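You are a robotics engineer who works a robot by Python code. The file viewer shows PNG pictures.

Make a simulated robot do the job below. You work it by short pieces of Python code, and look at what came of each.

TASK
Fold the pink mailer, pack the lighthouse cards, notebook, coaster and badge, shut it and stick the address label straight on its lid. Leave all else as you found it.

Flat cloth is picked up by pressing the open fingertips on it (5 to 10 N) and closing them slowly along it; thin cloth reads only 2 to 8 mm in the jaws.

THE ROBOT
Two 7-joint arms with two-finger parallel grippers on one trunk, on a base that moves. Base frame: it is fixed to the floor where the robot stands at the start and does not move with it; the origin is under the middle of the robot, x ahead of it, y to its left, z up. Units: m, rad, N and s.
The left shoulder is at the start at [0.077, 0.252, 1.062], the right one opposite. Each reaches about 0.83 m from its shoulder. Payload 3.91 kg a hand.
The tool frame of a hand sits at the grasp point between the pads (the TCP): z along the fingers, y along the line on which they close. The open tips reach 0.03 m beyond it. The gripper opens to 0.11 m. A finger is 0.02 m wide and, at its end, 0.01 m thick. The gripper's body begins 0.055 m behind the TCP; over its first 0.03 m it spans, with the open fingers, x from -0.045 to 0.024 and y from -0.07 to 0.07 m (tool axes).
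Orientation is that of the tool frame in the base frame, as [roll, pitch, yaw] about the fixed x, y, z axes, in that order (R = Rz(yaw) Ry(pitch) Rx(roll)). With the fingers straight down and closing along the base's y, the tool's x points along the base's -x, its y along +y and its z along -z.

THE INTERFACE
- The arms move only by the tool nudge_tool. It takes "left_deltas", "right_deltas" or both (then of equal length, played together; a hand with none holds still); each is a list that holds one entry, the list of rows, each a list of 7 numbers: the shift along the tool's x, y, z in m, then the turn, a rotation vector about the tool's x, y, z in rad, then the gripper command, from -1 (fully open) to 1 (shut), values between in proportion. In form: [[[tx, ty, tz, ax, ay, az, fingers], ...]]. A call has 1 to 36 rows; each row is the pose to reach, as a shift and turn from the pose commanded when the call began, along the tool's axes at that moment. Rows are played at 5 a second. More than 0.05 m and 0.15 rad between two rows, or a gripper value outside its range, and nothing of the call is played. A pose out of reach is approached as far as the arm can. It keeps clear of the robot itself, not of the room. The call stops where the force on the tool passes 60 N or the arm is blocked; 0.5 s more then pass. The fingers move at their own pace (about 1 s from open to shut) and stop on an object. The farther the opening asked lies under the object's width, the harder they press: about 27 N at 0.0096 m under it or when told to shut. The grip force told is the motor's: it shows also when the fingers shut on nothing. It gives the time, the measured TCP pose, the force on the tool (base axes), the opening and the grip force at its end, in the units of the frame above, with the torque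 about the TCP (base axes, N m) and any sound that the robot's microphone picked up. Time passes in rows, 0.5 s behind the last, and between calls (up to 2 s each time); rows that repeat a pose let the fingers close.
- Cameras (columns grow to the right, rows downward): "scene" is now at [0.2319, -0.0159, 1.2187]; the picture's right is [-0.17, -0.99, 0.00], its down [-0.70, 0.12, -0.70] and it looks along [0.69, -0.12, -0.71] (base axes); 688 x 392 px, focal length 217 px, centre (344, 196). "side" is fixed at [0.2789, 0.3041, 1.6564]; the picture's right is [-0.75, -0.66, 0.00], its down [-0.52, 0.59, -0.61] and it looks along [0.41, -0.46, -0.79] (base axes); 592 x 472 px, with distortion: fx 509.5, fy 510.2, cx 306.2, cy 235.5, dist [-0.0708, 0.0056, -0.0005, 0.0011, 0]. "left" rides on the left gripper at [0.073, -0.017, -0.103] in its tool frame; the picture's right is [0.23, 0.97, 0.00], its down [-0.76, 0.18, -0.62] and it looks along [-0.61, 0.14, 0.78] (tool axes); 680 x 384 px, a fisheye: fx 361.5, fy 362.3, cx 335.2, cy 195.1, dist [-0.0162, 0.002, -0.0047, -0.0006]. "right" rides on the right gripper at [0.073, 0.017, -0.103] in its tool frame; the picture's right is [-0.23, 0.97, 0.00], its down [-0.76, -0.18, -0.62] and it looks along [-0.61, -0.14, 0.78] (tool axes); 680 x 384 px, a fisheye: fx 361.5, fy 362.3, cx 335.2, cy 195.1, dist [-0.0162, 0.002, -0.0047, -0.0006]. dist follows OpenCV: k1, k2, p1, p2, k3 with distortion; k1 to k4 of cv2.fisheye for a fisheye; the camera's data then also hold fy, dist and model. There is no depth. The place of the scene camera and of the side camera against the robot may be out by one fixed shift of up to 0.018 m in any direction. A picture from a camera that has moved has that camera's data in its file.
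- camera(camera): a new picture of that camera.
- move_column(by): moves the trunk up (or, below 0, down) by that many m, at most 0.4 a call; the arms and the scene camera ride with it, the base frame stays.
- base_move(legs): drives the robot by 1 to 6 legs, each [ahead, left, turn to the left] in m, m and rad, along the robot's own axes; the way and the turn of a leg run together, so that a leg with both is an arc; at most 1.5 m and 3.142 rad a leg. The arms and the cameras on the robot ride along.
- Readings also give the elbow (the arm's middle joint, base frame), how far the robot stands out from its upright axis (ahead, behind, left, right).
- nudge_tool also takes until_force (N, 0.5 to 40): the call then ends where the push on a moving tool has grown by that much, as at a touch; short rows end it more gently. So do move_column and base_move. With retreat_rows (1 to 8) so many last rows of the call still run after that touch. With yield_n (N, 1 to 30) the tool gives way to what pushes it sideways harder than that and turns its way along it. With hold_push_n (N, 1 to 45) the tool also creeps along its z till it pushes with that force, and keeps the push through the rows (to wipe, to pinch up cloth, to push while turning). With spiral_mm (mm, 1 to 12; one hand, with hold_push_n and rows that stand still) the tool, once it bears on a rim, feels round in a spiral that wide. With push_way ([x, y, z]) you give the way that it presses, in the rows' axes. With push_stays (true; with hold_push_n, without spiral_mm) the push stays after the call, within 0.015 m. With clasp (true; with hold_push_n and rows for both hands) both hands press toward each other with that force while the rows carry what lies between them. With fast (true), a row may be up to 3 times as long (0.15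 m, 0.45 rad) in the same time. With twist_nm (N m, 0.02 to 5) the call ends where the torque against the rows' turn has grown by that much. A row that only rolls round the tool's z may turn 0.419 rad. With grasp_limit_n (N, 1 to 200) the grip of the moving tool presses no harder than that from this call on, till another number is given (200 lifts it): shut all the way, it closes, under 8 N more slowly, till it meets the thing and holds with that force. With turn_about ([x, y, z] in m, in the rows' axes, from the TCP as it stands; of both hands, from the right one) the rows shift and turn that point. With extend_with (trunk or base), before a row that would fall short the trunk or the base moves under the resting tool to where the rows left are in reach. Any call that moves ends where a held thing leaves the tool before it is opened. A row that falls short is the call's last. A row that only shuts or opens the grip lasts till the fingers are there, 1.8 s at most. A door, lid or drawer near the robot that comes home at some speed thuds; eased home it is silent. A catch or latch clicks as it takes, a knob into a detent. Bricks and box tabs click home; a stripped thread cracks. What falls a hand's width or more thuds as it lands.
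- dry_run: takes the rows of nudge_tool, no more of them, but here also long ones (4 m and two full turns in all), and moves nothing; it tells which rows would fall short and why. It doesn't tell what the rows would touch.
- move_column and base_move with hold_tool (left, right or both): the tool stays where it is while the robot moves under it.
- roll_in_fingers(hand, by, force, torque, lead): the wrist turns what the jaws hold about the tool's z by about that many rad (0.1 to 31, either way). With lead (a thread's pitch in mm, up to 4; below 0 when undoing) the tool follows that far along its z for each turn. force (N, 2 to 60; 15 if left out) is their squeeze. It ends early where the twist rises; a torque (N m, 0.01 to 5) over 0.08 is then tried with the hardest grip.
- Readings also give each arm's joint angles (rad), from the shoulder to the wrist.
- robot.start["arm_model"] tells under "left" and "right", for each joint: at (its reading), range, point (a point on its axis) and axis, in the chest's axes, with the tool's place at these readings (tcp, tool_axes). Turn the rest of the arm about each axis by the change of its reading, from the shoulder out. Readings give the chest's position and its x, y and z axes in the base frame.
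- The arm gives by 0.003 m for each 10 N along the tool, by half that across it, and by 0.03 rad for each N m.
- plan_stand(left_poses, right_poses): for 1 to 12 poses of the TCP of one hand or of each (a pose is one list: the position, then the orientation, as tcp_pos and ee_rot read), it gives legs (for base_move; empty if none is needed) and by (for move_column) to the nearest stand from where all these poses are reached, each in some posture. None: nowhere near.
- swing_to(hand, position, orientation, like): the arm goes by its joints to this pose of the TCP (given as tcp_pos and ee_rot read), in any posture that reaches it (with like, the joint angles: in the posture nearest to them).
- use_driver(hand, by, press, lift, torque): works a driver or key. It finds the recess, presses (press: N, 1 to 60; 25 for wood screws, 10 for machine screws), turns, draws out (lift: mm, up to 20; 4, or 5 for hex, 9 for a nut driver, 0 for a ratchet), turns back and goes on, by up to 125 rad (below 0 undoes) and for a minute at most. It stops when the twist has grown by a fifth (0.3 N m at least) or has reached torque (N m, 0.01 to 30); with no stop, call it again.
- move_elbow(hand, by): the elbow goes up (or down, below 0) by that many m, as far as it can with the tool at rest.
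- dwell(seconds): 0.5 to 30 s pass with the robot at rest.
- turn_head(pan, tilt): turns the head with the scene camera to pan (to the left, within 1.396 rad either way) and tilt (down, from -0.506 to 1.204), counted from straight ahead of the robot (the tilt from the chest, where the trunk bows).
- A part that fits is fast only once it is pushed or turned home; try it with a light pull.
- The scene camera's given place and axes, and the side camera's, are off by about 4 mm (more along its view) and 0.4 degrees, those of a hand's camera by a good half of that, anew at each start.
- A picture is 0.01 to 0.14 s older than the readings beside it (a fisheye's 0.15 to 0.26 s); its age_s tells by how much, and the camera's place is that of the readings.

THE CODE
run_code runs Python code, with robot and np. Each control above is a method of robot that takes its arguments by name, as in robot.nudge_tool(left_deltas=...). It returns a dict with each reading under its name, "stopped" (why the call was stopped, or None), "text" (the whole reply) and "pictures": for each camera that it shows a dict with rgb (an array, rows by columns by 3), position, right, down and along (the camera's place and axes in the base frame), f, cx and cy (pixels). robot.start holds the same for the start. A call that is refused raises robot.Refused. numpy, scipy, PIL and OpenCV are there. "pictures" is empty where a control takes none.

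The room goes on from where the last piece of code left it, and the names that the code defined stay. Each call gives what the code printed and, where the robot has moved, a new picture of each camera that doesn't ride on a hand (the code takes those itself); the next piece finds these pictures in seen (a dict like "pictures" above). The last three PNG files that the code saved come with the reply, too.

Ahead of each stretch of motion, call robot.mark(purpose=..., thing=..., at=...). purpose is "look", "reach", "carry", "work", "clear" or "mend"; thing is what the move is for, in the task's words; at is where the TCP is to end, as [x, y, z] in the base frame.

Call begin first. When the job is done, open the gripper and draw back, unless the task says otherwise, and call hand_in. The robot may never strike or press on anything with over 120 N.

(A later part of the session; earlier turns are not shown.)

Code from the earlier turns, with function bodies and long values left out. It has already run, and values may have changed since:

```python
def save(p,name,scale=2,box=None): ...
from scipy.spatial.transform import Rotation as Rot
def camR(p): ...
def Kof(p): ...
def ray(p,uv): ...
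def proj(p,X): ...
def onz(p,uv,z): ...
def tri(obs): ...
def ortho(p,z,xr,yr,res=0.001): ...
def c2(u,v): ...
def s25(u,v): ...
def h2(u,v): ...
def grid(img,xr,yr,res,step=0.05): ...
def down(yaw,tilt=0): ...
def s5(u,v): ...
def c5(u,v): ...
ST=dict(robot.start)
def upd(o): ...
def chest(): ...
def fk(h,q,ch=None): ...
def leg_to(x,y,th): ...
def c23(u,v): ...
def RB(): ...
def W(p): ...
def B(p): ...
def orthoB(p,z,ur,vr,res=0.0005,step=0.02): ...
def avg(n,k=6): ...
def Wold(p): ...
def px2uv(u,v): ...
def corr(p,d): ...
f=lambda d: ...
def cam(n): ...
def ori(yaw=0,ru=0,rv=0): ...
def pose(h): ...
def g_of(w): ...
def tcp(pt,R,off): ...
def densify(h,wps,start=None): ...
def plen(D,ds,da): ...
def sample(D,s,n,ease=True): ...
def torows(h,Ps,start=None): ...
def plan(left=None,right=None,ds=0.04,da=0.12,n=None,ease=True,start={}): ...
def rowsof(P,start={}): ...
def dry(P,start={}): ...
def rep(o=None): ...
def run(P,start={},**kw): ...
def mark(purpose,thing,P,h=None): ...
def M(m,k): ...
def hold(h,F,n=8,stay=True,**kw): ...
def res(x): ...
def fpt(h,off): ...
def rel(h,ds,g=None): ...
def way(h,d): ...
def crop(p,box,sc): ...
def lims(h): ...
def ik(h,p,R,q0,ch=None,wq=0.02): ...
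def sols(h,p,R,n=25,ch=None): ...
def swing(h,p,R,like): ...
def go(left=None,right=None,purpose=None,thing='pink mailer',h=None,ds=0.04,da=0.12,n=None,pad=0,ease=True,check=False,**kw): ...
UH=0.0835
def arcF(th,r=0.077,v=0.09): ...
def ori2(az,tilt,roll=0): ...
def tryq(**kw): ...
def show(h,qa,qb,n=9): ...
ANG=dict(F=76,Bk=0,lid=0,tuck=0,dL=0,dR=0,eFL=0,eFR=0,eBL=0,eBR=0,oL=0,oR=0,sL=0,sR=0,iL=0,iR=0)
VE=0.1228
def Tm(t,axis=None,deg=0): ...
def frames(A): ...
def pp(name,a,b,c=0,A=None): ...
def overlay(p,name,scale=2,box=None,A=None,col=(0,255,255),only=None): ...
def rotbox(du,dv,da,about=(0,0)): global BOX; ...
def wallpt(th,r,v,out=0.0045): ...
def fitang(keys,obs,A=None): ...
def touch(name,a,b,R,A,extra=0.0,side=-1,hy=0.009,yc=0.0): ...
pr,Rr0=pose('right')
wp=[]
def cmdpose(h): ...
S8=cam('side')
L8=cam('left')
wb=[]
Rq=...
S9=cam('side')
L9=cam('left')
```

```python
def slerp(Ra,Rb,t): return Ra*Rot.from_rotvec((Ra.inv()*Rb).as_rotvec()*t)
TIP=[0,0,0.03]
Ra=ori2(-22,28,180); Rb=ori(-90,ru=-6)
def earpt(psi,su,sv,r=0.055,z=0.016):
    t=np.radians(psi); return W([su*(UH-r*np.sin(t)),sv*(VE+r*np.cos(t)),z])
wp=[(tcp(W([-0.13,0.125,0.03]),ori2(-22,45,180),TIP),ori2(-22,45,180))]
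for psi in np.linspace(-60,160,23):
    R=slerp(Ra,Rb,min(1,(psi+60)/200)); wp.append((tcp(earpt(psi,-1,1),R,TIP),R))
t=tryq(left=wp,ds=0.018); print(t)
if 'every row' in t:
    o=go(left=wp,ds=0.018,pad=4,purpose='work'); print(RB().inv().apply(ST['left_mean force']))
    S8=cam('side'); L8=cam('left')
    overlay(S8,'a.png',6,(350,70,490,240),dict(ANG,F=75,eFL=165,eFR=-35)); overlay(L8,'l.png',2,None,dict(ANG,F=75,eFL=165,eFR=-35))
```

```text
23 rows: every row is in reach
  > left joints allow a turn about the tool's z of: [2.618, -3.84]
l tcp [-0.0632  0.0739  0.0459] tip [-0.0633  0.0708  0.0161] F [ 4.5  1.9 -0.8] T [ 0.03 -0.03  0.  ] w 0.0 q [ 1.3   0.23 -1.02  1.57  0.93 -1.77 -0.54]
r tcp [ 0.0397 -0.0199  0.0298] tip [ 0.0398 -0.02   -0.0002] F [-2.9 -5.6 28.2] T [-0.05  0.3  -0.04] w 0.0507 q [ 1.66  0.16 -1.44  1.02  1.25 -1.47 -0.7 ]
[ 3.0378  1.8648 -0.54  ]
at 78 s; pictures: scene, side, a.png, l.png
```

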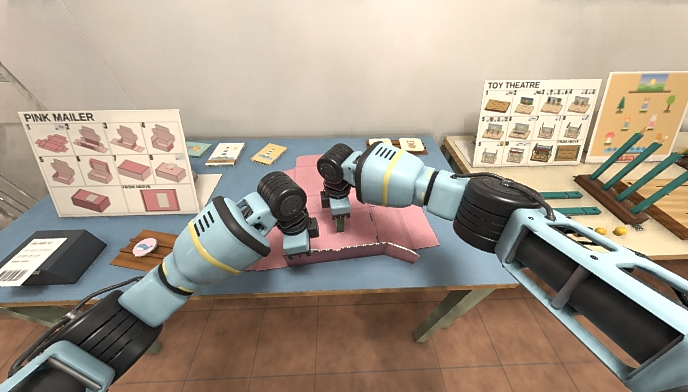

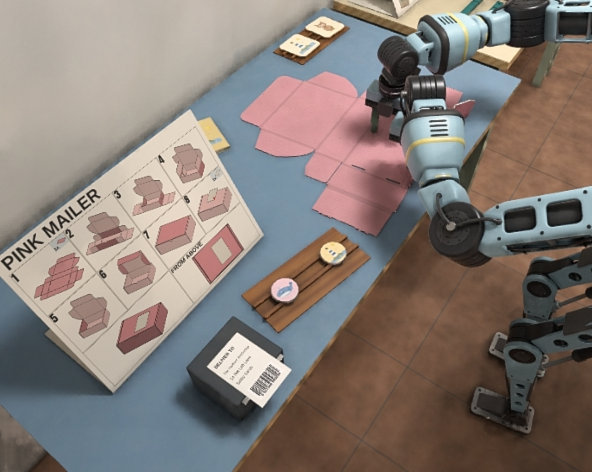

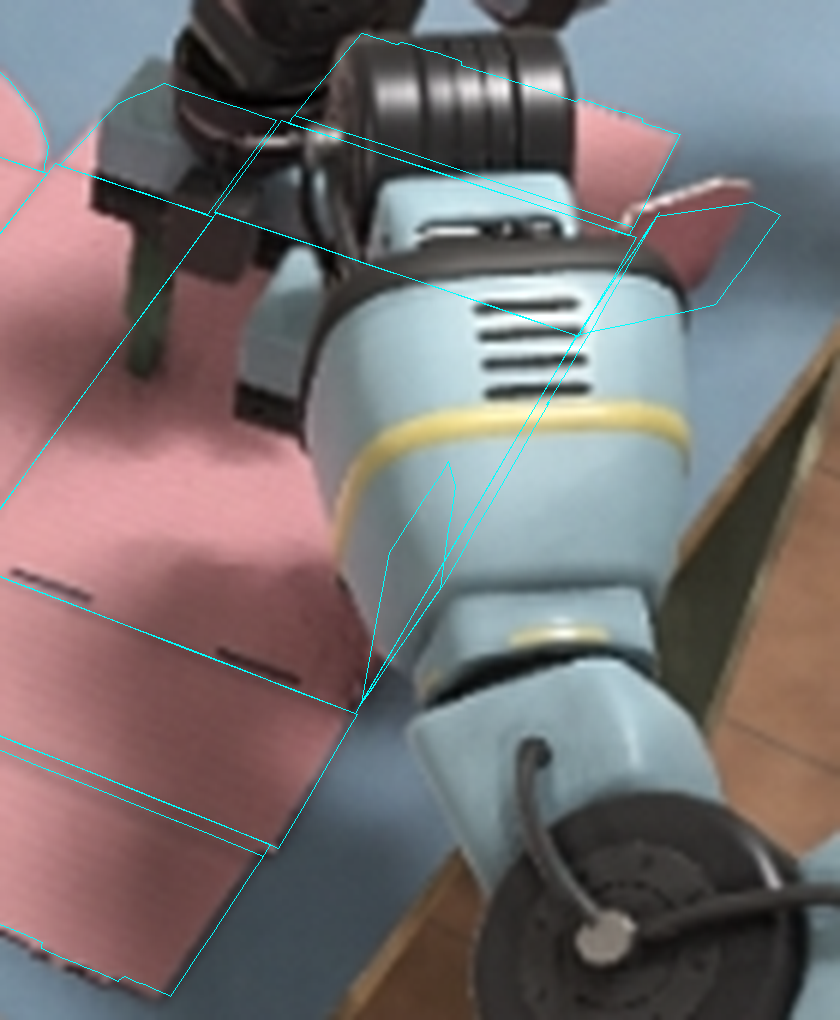

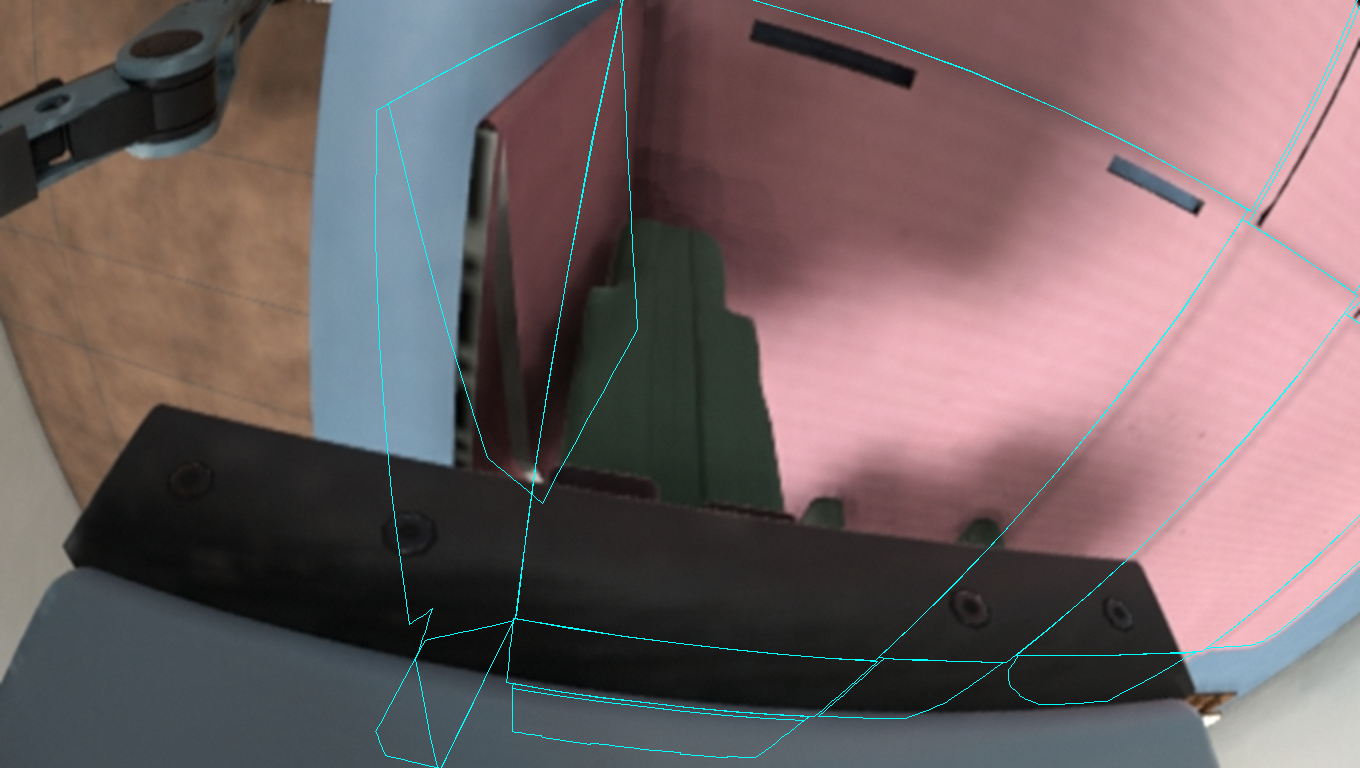

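```python
Rb=ori(-90,ru=-6)
wp=[(tcp(earpt(psi,-1,1,z=z),Rb,TIP),Rb) for psi,z in[(140,.016),(120,.018),(100,.02),(80,.025),(60,.035),(45,.05)]]+[(tcp(W([-0.02,0.185,0.085]),ori(-90),TIP),ori(-90))]
o=go(left=wp,ds=0.022,pad=1,purpose='clear')
S9=cam('side'); L9=cam('left'); C9=cam('scene')
ANG.update(F=85,eFL=85,eFR=-35)
overlay(L9,'l.png'); overlay(C9,'c.png',5,(200,170,460,300))
```

```text
> left joints allow a turn about the tool's z of: [2.443, -3.665]
l tcp [-0.019   0.1877  0.1147] tip [-0.0189  0.1876  0.0847] F [0.8 0.8 0.9] T [ 0.02 -0.02 -0.01] w 0.0 q [ 1.55  0.47 -1.11  1.56  1.17 -1.8  -0.64]
r tcp [ 0.0397 -0.0198  0.0298] tip [ 0.0398 -0.0199 -0.0002] F [-2.9 -6.5 29.3] T [-0.11  0.26 -0.04] w 0.0507 q [ 1.66  0.15 -1.44  1.02  1.25 -1.47 -0.7 ]
at 80 s; pictures: scene, side, l.png, c.png
```

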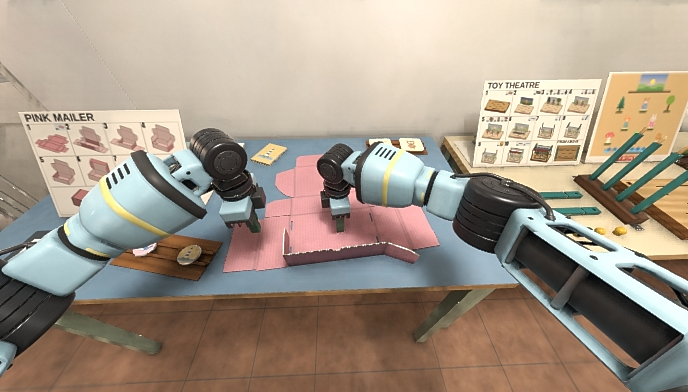

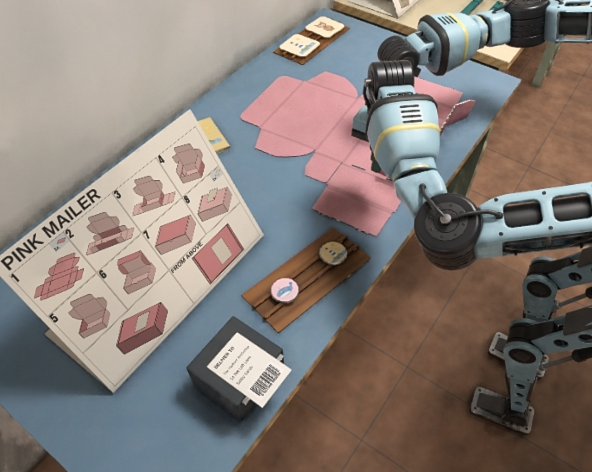

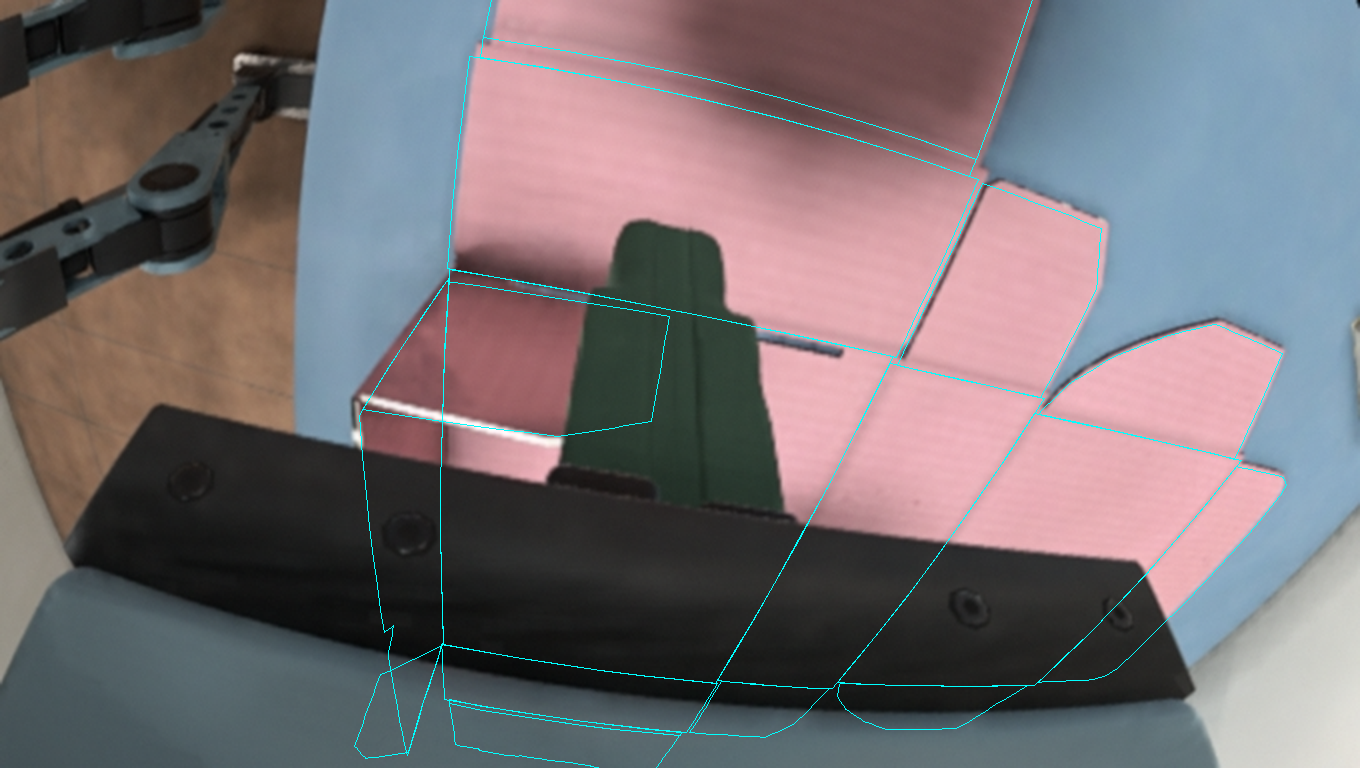

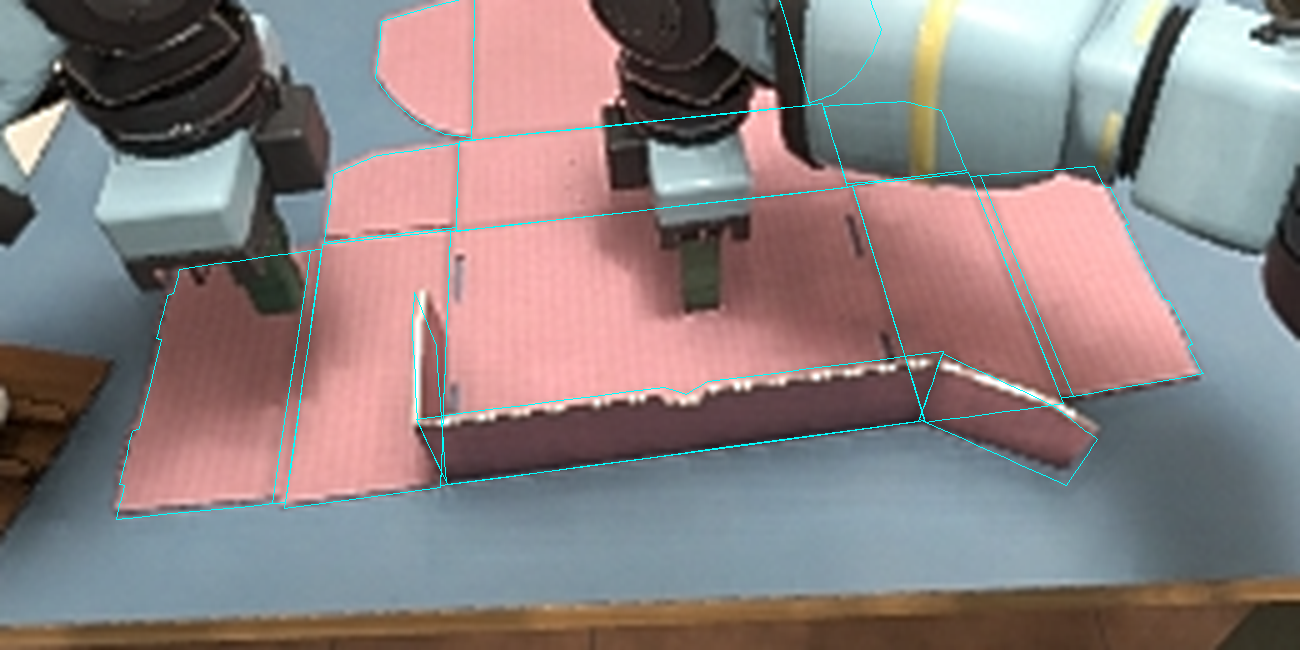

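```python
ANG.update(F=84,eFL=89,eFR=-30)
robot.mark(purpose='reach',thing='pink mailer',at=list(map(float,pose('left')[0]+RB().apply([0.2,0,0]))))
o=upd(robot.base_move(legs=[[0.2,0,0]],hold_tool='right')); rep(o); print(ST['robot x, y, heading'],B(ST['left_elbow']),B(ST['right_elbow']))
L9=cam('left'); C9=cam('scene'); S9=cam('side')
overlay(L9,'l.png'); overlay(C9,'c.png',2.2)
```

```text
l tcp [0.181  0.1895 0.1148] tip [0.181  0.1894 0.0848] F [-0.2  0.2 -0.5] T [-0.01 -0.01  0.  ] w 0.0 q [ 1.55  0.46 -1.11  1.56  1.17 -1.8  -0.64]
r tcp [ 0.0398 -0.0198  0.0298] tip [ 0.0398 -0.0199 -0.0002] F [-4.1 -4.8 30.2] T [-0.11  0.27 -0.08] w 0.0506 q [ 1.54  0.44 -1.52  1.94  1.14 -1.59 -0.07]
[0.388, -0.591, 0.24] [-0.0192  0.4152  0.2439] [-0.0034 -0.3282  0.2262]
at 85 s; pictures: scene, side, l.png, c.png
```

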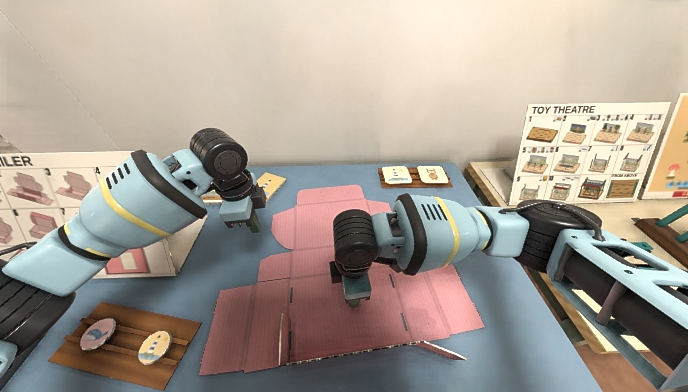

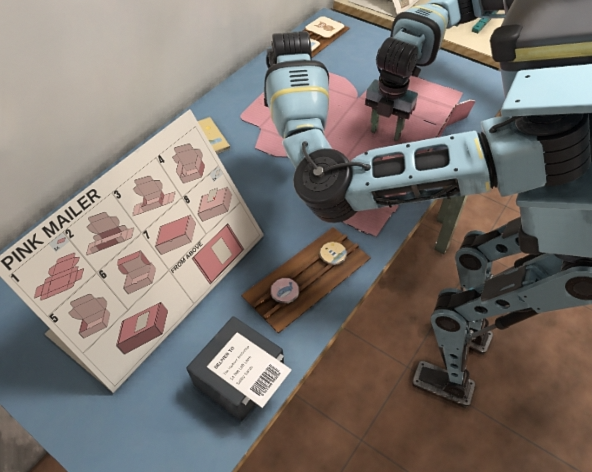

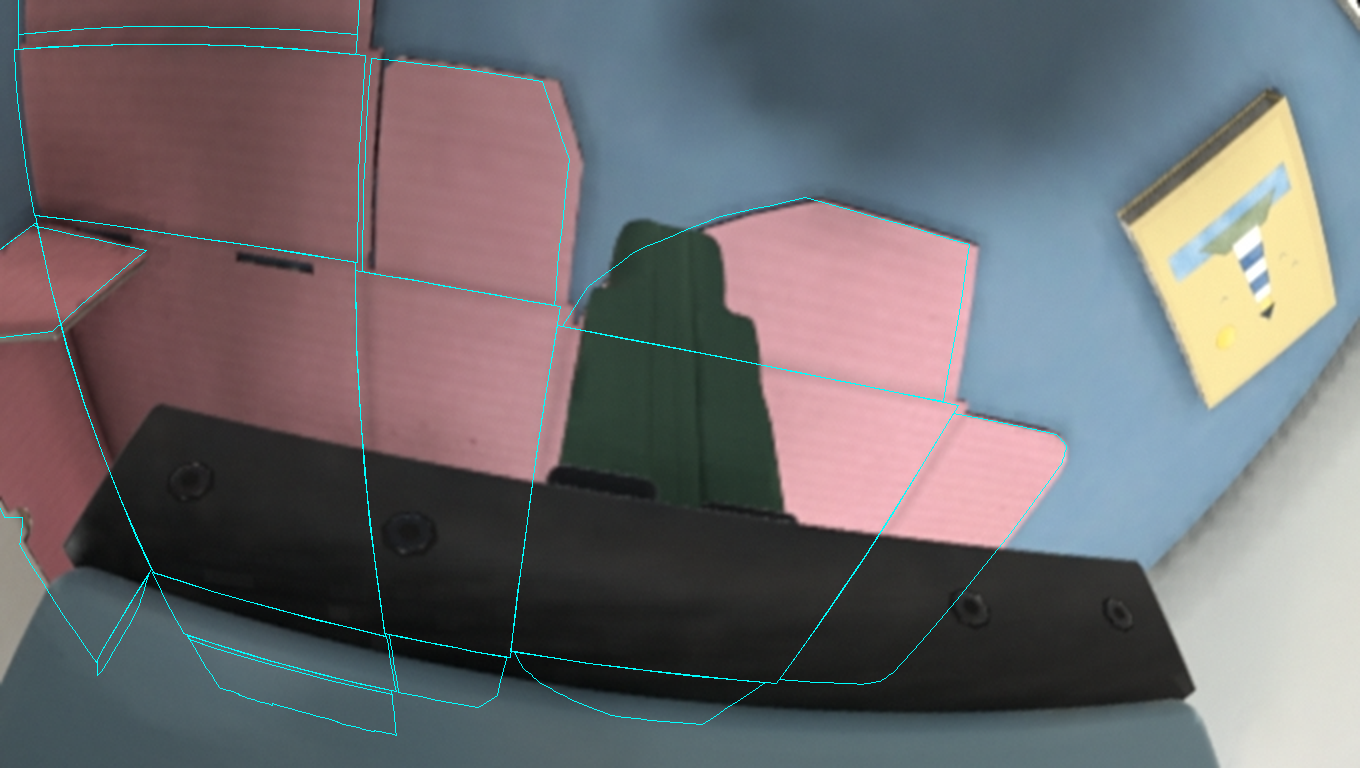

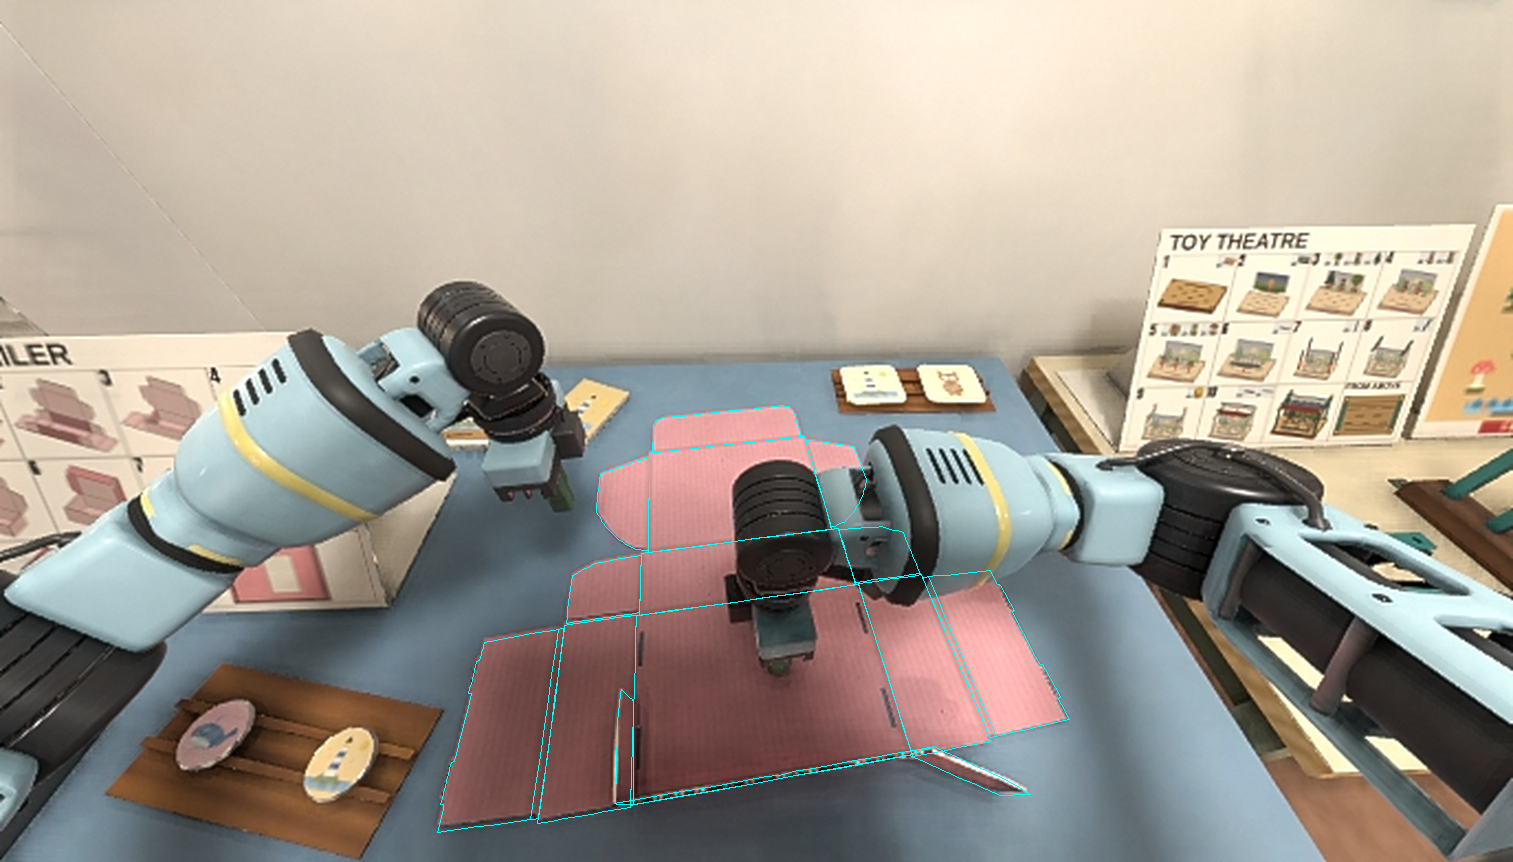

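```python
def ori3(yaw,lean=0): return ori(yaw)*Rot.from_euler('x',lean,degrees=True)
wl=0.1; offE=[0,wl/2,0.03]; nE=np.array([0.951,0.308,0]); E0=np.array([0.3066,0.145,0])
Re=ori3(-72,1.5)
wp=[(tcp(W(E0+nE*0.005+[0,0,0.035]),Re,offE),Re,g_of(wl)),(tcp(W(E0+nE*0.005+[0,0,0.006]),Re,offE),Re)]
t=tryq(left=wp); print(t)
if 'every row' in t:
    o=go(left=wp,ds=0.025,pad=2,purpose='reach'); print(fpt('left',offE),B(ST['left_elbow']))
    L9=cam('left'); overlay(L9,'l.png')
```

```text
5 rows: every row is in reach
  > left joints allow a turn about the tool's z of: [2.443, -3.84]
l tcp [0.2662 0.1325 0.0373] tip [0.2655 0.1323 0.0073] F [ 0.2  0.1 -0.4] T [-0.01  0.   -0.01] w 0.0995 q [ 1.58  0.09 -1.14  0.83  1.04 -1.59 -0.62]
r tcp [ 0.0398 -0.0199  0.0298] tip [ 0.0399 -0.0199 -0.0002] F [-1.7 -3.8 27.3] T [-0.06  0.23 -0.1 ] w 0.0506 q [ 1.54  0.44 -1.52  1.94  1.14 -1.59 -0.07]
[0.313  0.1478 0.0061] [0.0095 0.2964 0.2436]
at 86 s; pictures: scene, side, l.png
```

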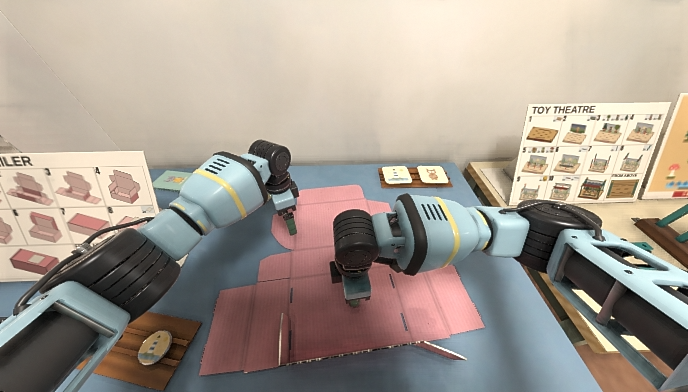

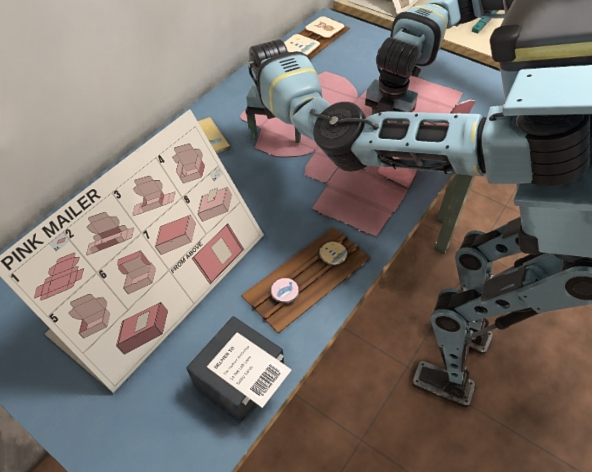

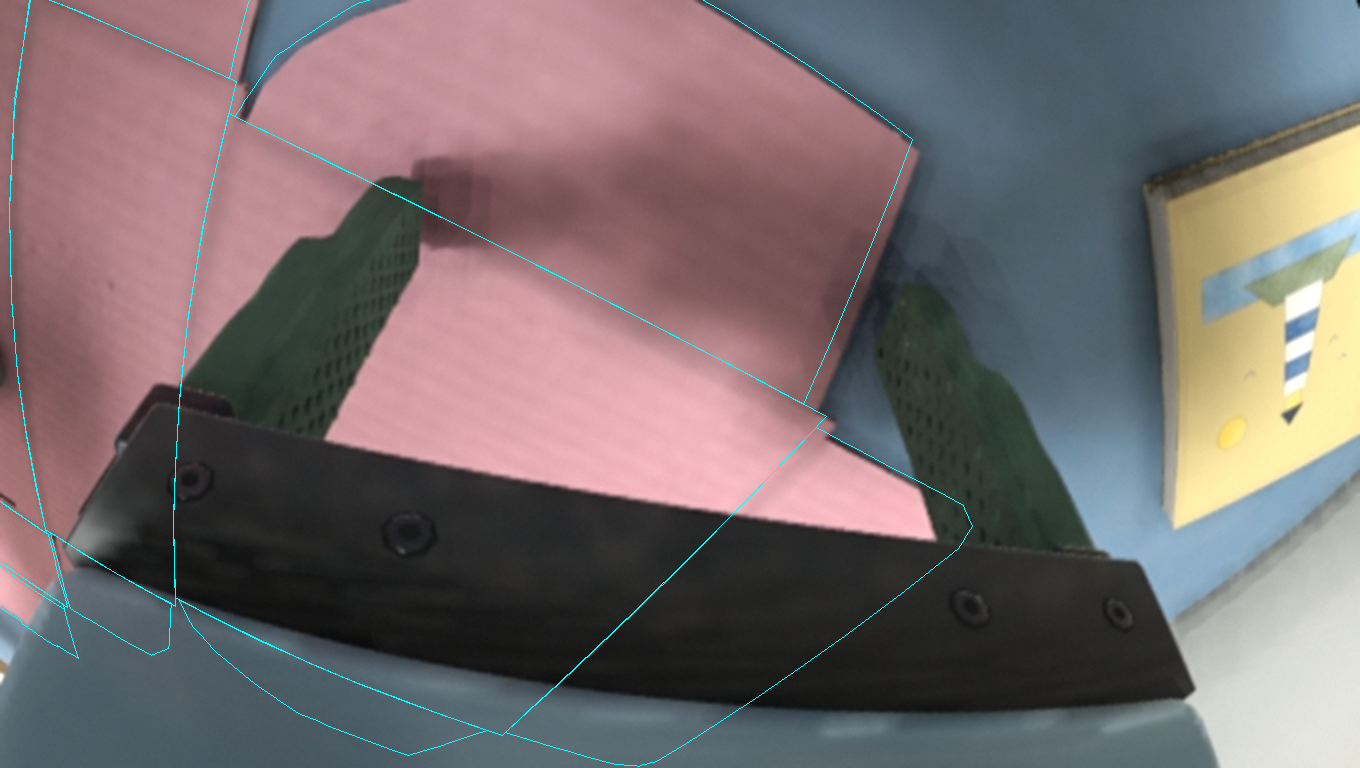

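```python
P=rel('left',[(-nE*0.002+[0,0,-0.004]),(-nE*0.002+[0,0,-0.007])]+[(-nE*0.002+[0,0,-0.007-0.002*i]) for i in range(1,5)])
mark('reach','pink mailer',P)
o=run(P,until_force=2.5); print(fpt('left',offE))
P=rel('left',[-nE*0.002,-nE*0.004]+[-nE*0.005]*4)
mark('work','pink mailer',P)
o=run(P,hold_push_n=6.5,push_way=way('left',-nE)); print(fpt('left',offE),RB().inv().apply(ST['left_mean force']))
L9=cam('left'); save(L9,'l.png',4,(360,60,580,260))
```

```text
STOPPED: stopped in row 5 (left hand): the force on the tool changed by as much as was asked; the commanded pose now lies on the row's line, as far along as the tool got
  > left joints allow a turn about the tool's z of: [2.443, -3.84]
  > stopped in row 5 (left hand): the force on the tool changed by as much as was asked; the commanded pose now lies on the row's line, as far along as the tool got
l tcp [0.2638 0.1326 0.0292] tip [ 0.2629  0.1325 -0.0008] F [-1.   1.   0.4] T [ 0.    0.02 -0.02] w 0.0995 q [ 1.57  0.09 -1.14  0.83  1.03 -1.57 -0.62]
r tcp [ 0.0398 -0.0198  0.0298] tip [ 0.0399 -0.0198 -0.0002] F [-2.7 -4.5 27. ] T [-0.06  0.22 -0.14] w 0.0506 q [ 1.54  0.44 -1.52  1.94  1.14 -1.59 -0.07]
[ 0.3105  0.1479 -0.0022]
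  > left joints allow a turn about the tool's z of: [2.443, -4.014]
l tcp [0.2605 0.1332 0.0286] tip [ 0.2599  0.1331 -0.0014] F [6.4 1.4 1.2] T [-0.   -0.05  0.06] w 0.1012 q [ 1.56  0.1  -1.14  0.87  1.02 -1.58 -0.6 ]
r tcp [ 0.0396 -0.0198  0.0298] tip [ 0.0396 -0.0198 -0.0002] F [-4.1 -3.7 27.9] T [-0.12  0.21 -0.03] w 0.0507 q [ 1.54  0.44 -1.52  1.94  1.14 -1.59 -0.07]
[ 0.3073  0.1487 -0.0024] [7.1132 2.0598 1.22  ]
at 89 s; pictures: scene, side, l.png
```

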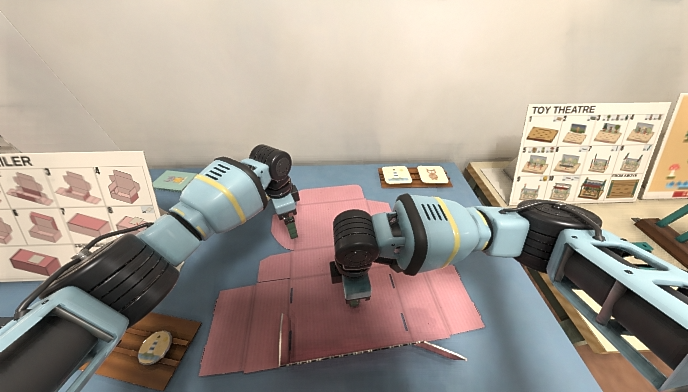

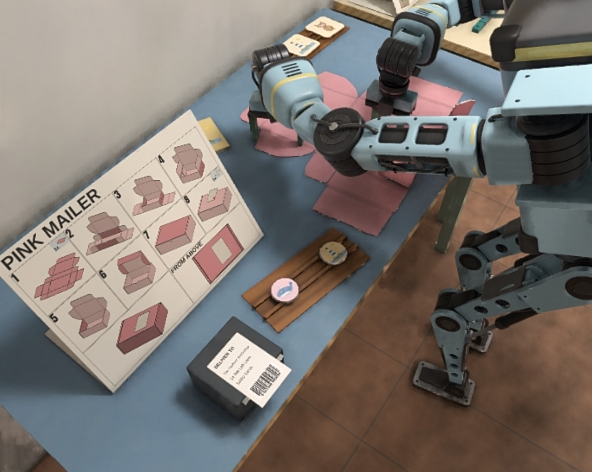

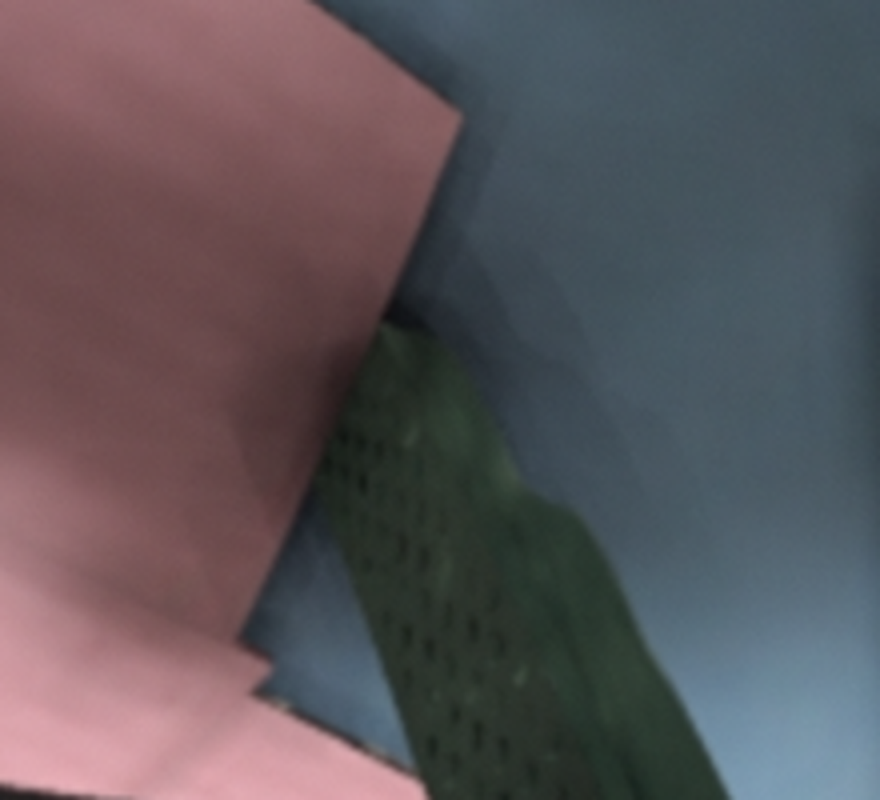

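```python
rE=0.224
ths=np.radians([1.5,4,8,13,18,24,30,30,30])
P=rel('left',[(-rE*(1-np.cos(t))-0.001*min(1,t/0.15),0,rE*np.sin(t)) for t in ths])
mark('work','pink mailer',P)
o=run(P,hold_push_n=6,push_way=way('left',-nE)); print(fpt('left',offE),RB().inv().apply(ST['left_mean force']))
L9=cam('left'); ANG['Bk']=30; overlay(L9,'l.png')
```

```text
> left joints allow a turn about the tool's z of: [2.618, -3.491]
l tcp [0.2307 0.1319 0.1408] tip [0.2299 0.1317 0.1108] F [ 0.4  0.6 -0.1] T [-0.03  0.01 -0.03] w 0.0997 q [ 1.64  0.2  -1.05  1.21  1.1  -1.85 -0.43]
r tcp [ 0.0397 -0.0198  0.0298] tip [ 0.0398 -0.0198 -0.0002] F [-3.  -3.3 27.9] T [-0.12  0.2  -0.03] w 0.0507 q [ 1.54  0.44 -1.52  1.94  1.14 -1.59 -0.07]
[0.2775 0.1471 0.1095] [-0.1611 -0.1286  0.04  ]
at 91 s; pictures: scene, side, l.png
```

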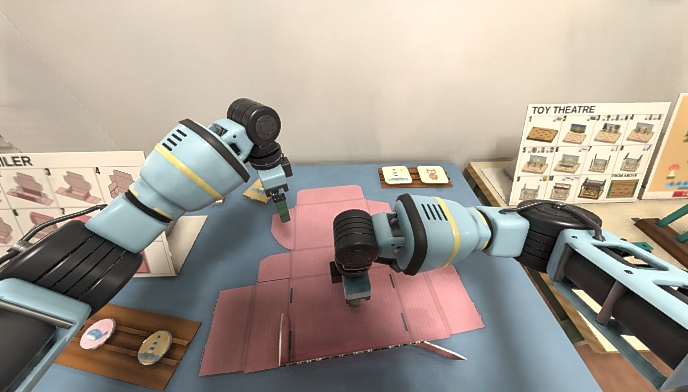

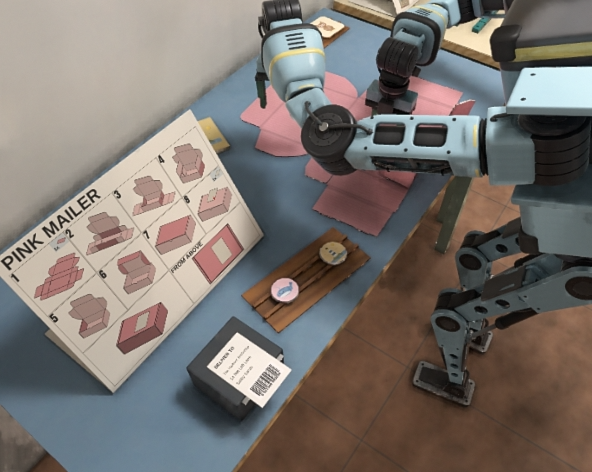

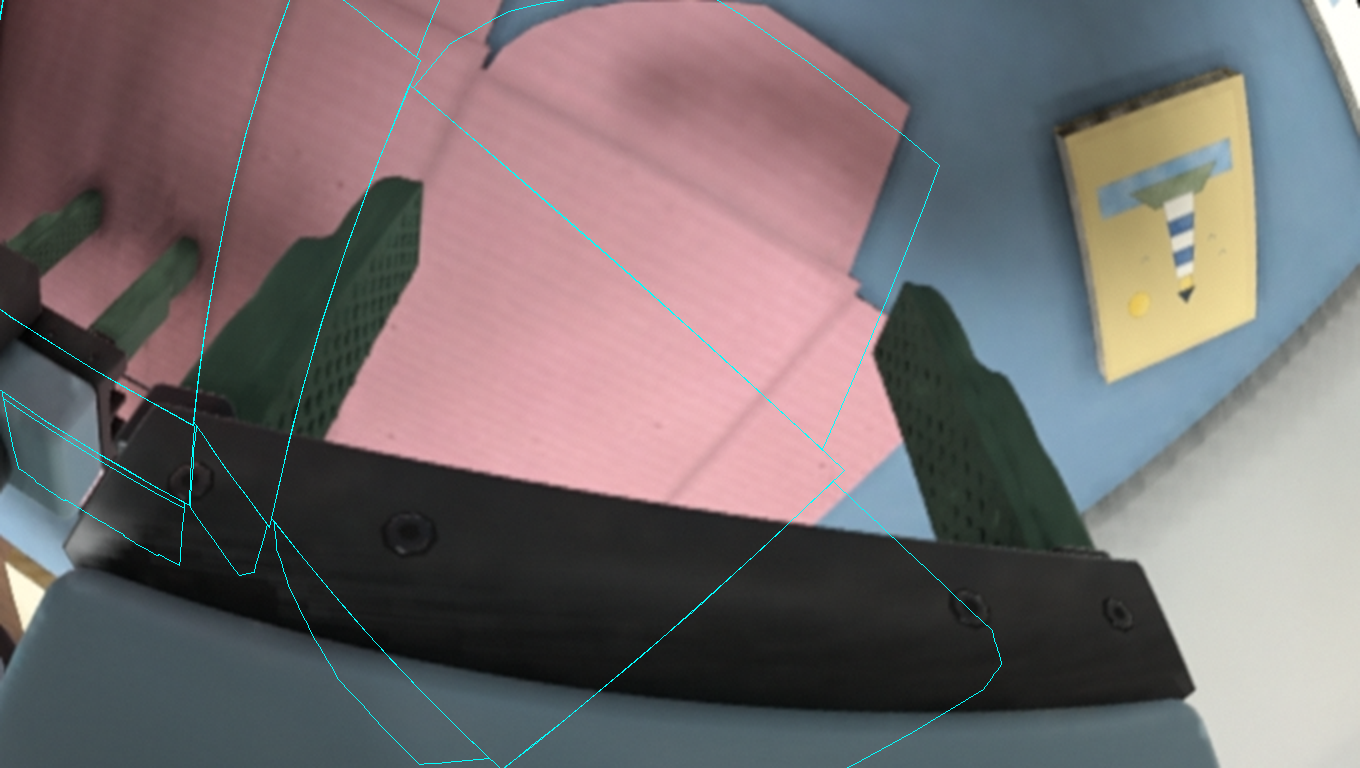

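```python
Ec=np.array([0.3073,0.1487,0]); ANG['Bk']=0
o=go(left=[(tcp(W(Ec+nE*0.004+[0,0,0.03]),Re,offE),Re),(tcp(W(Ec+nE*0.004+[0,0,0.004]),Re,offE),Re)],ds=0.03,pad=1,purpose='mend'); print(fpt('left',offE))
L9=cam('left'); overlay(L9,'a.png',3,(300,20,620,280))
P=rel('left',[(0,0,-0.002*i) for i in range(1,7)])
o=run(P,until_force=2.5); print(fpt('left',offE))
L9=cam('left'); save(L9,'l.png',4,(360,60,580,260))
```

```text
> left joints allow a turn about the tool's z of: [2.443, -3.84]
l tcp [0.2636 0.1352 0.0345] tip [0.2629 0.135  0.0045] F [-0.1  0.6  0.1] T [-0.   -0.01  0.01] w 0.0997 q [ 1.56  0.1  -1.1   0.86  1.   -1.6  -0.62]
r tcp [ 0.0397 -0.0198  0.0298] tip [ 0.0398 -0.0198 -0.0002] F [-4.  -3.1 27. ] T [-0.11  0.21 -0.04] w 0.0507 q [ 1.54  0.44 -1.52  1.94  1.14 -1.59 -0.07]
[0.3104 0.1505 0.0032]
STOPPED: stopped in row 5 (left hand): the force on the tool changed by as much as was asked; the commanded pose now lies on the row's line, as far along as the tool got
  > left joints allow a turn about the tool's z of: [2.443, -3.84]
  > stopped in row 5 (left hand): the force on the tool changed by as much as was asked; the commanded pose now lies on the row's line, as far along as the tool got
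l tcp [0.2641 0.1346 0.0278] tip [ 0.2634  0.1344 -0.0022] F [ 0.1 -0.3  1.2] T [-0.01  0.04  0.02] w 0.0997 q [ 1.55  0.09 -1.1   0.84  1.   -1.59 -0.63]
r tcp [ 0.0397 -0.0198  0.0298] tip [ 0.0398 -0.0198 -0.0002] F [-2.1 -3.  27.3] T [-0.11  0.22 -0.03] w 0.0507 q [ 1.54  0.44 -1.52  1.94  1.14 -1.59 -0.07]
[ 0.3109  0.1498 -0.0035]
at 94 s; pictures: scene, side, a.png, l.png
```

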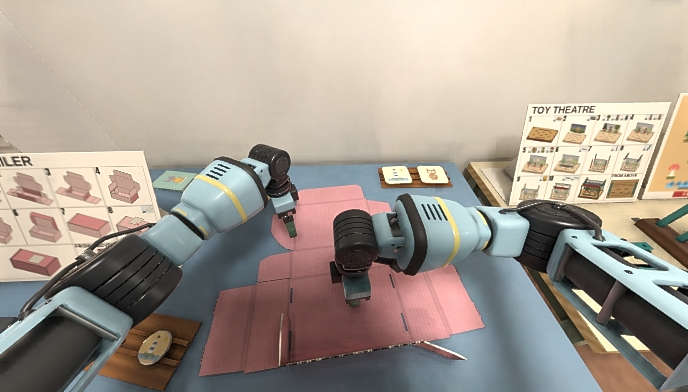

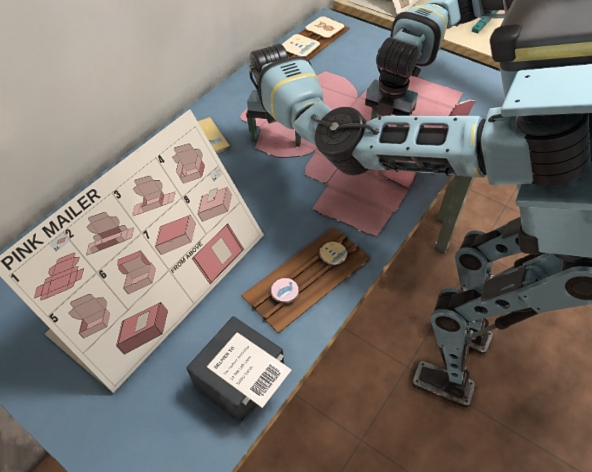

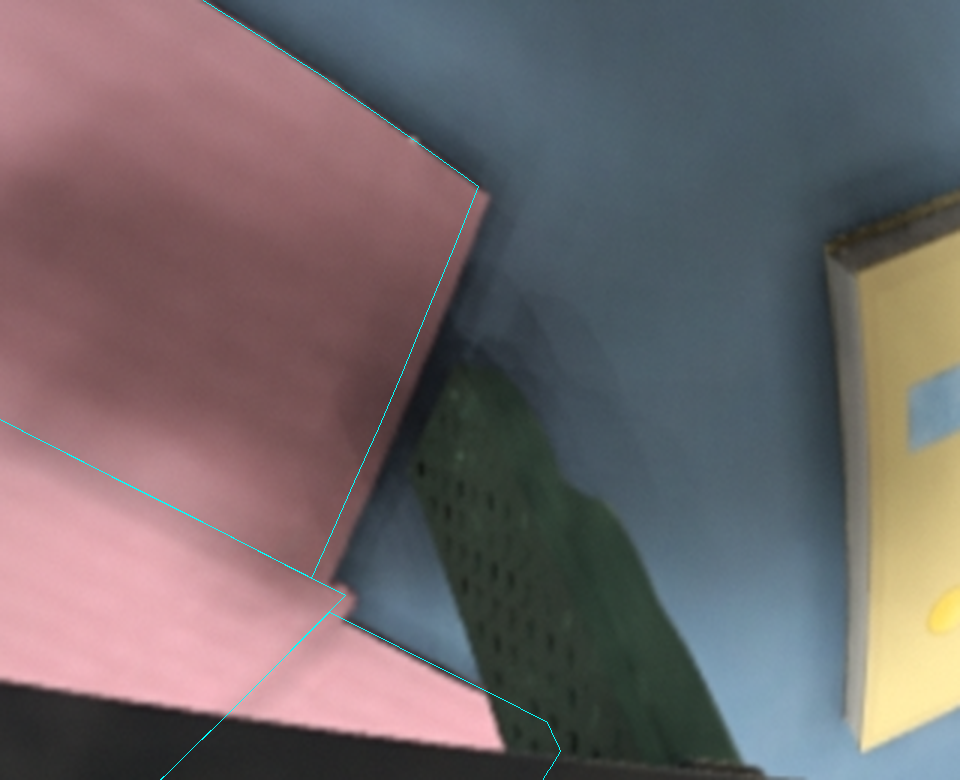

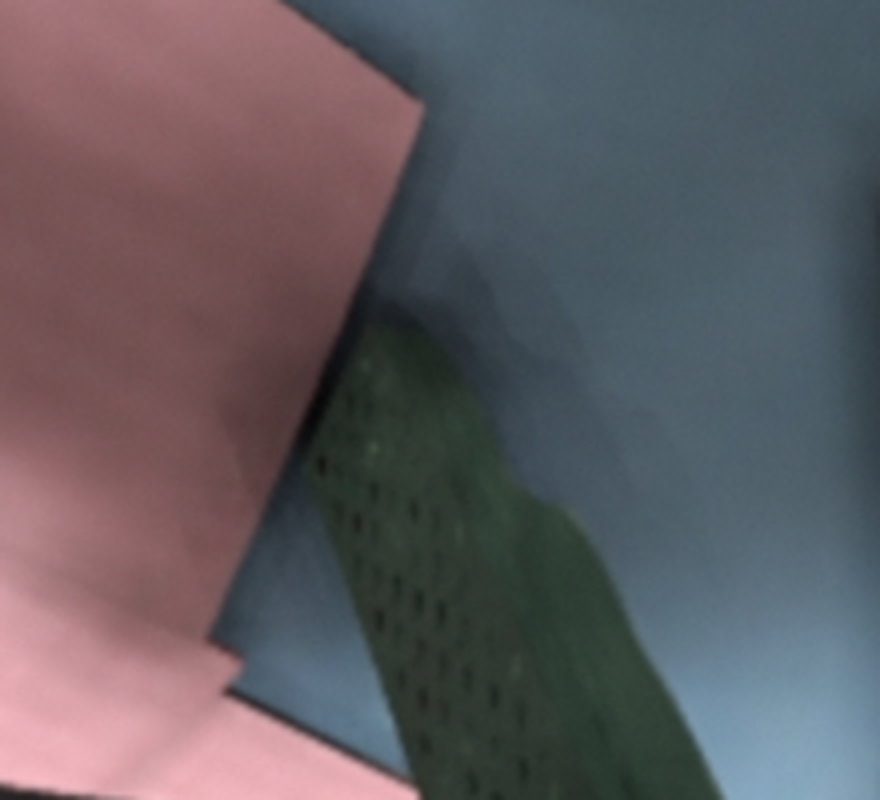

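```python
ds_=[-nE*0.004,-nE*0.0075,-nE*0.0075]+[-nE*0.0075+[-(z*z/2/rE),0,z] for z in(0.002,0.005,0.010,0.016,0.016,0.016)]
P=rel('left',ds_); mark('work','pink mailer',P)
o=run(P); print(fpt('left',offE),RB().inv().apply(ST['left_mean force']))
L9=cam('left'); save(L9,'l.png',4,(360,60,580,260))
```

```text
> left joints allow a turn about the tool's z of: [2.443, -4.014]
l tcp [0.2602 0.1327 0.043 ] tip [0.2599 0.1325 0.013 ] F [ 6.8  1.5 -0.8] T [ 0.1  -0.26  0.04] w 0.1011 q [ 1.55  0.12 -1.09  0.93  0.99 -1.63 -0.58]
r tcp [ 0.0396 -0.0197  0.0298] tip [ 0.0396 -0.0198 -0.0002] F [-4.4 -5.1 29. ] T [-0.12  0.22 -0.03] w 0.0507 q [ 1.54  0.44 -1.52  1.94  1.14 -1.59 -0.07]
[0.3074 0.1482 0.0124] [7.5671 2.2166 0.29  ]
at 96 s; pictures: scene, side, l.png
```

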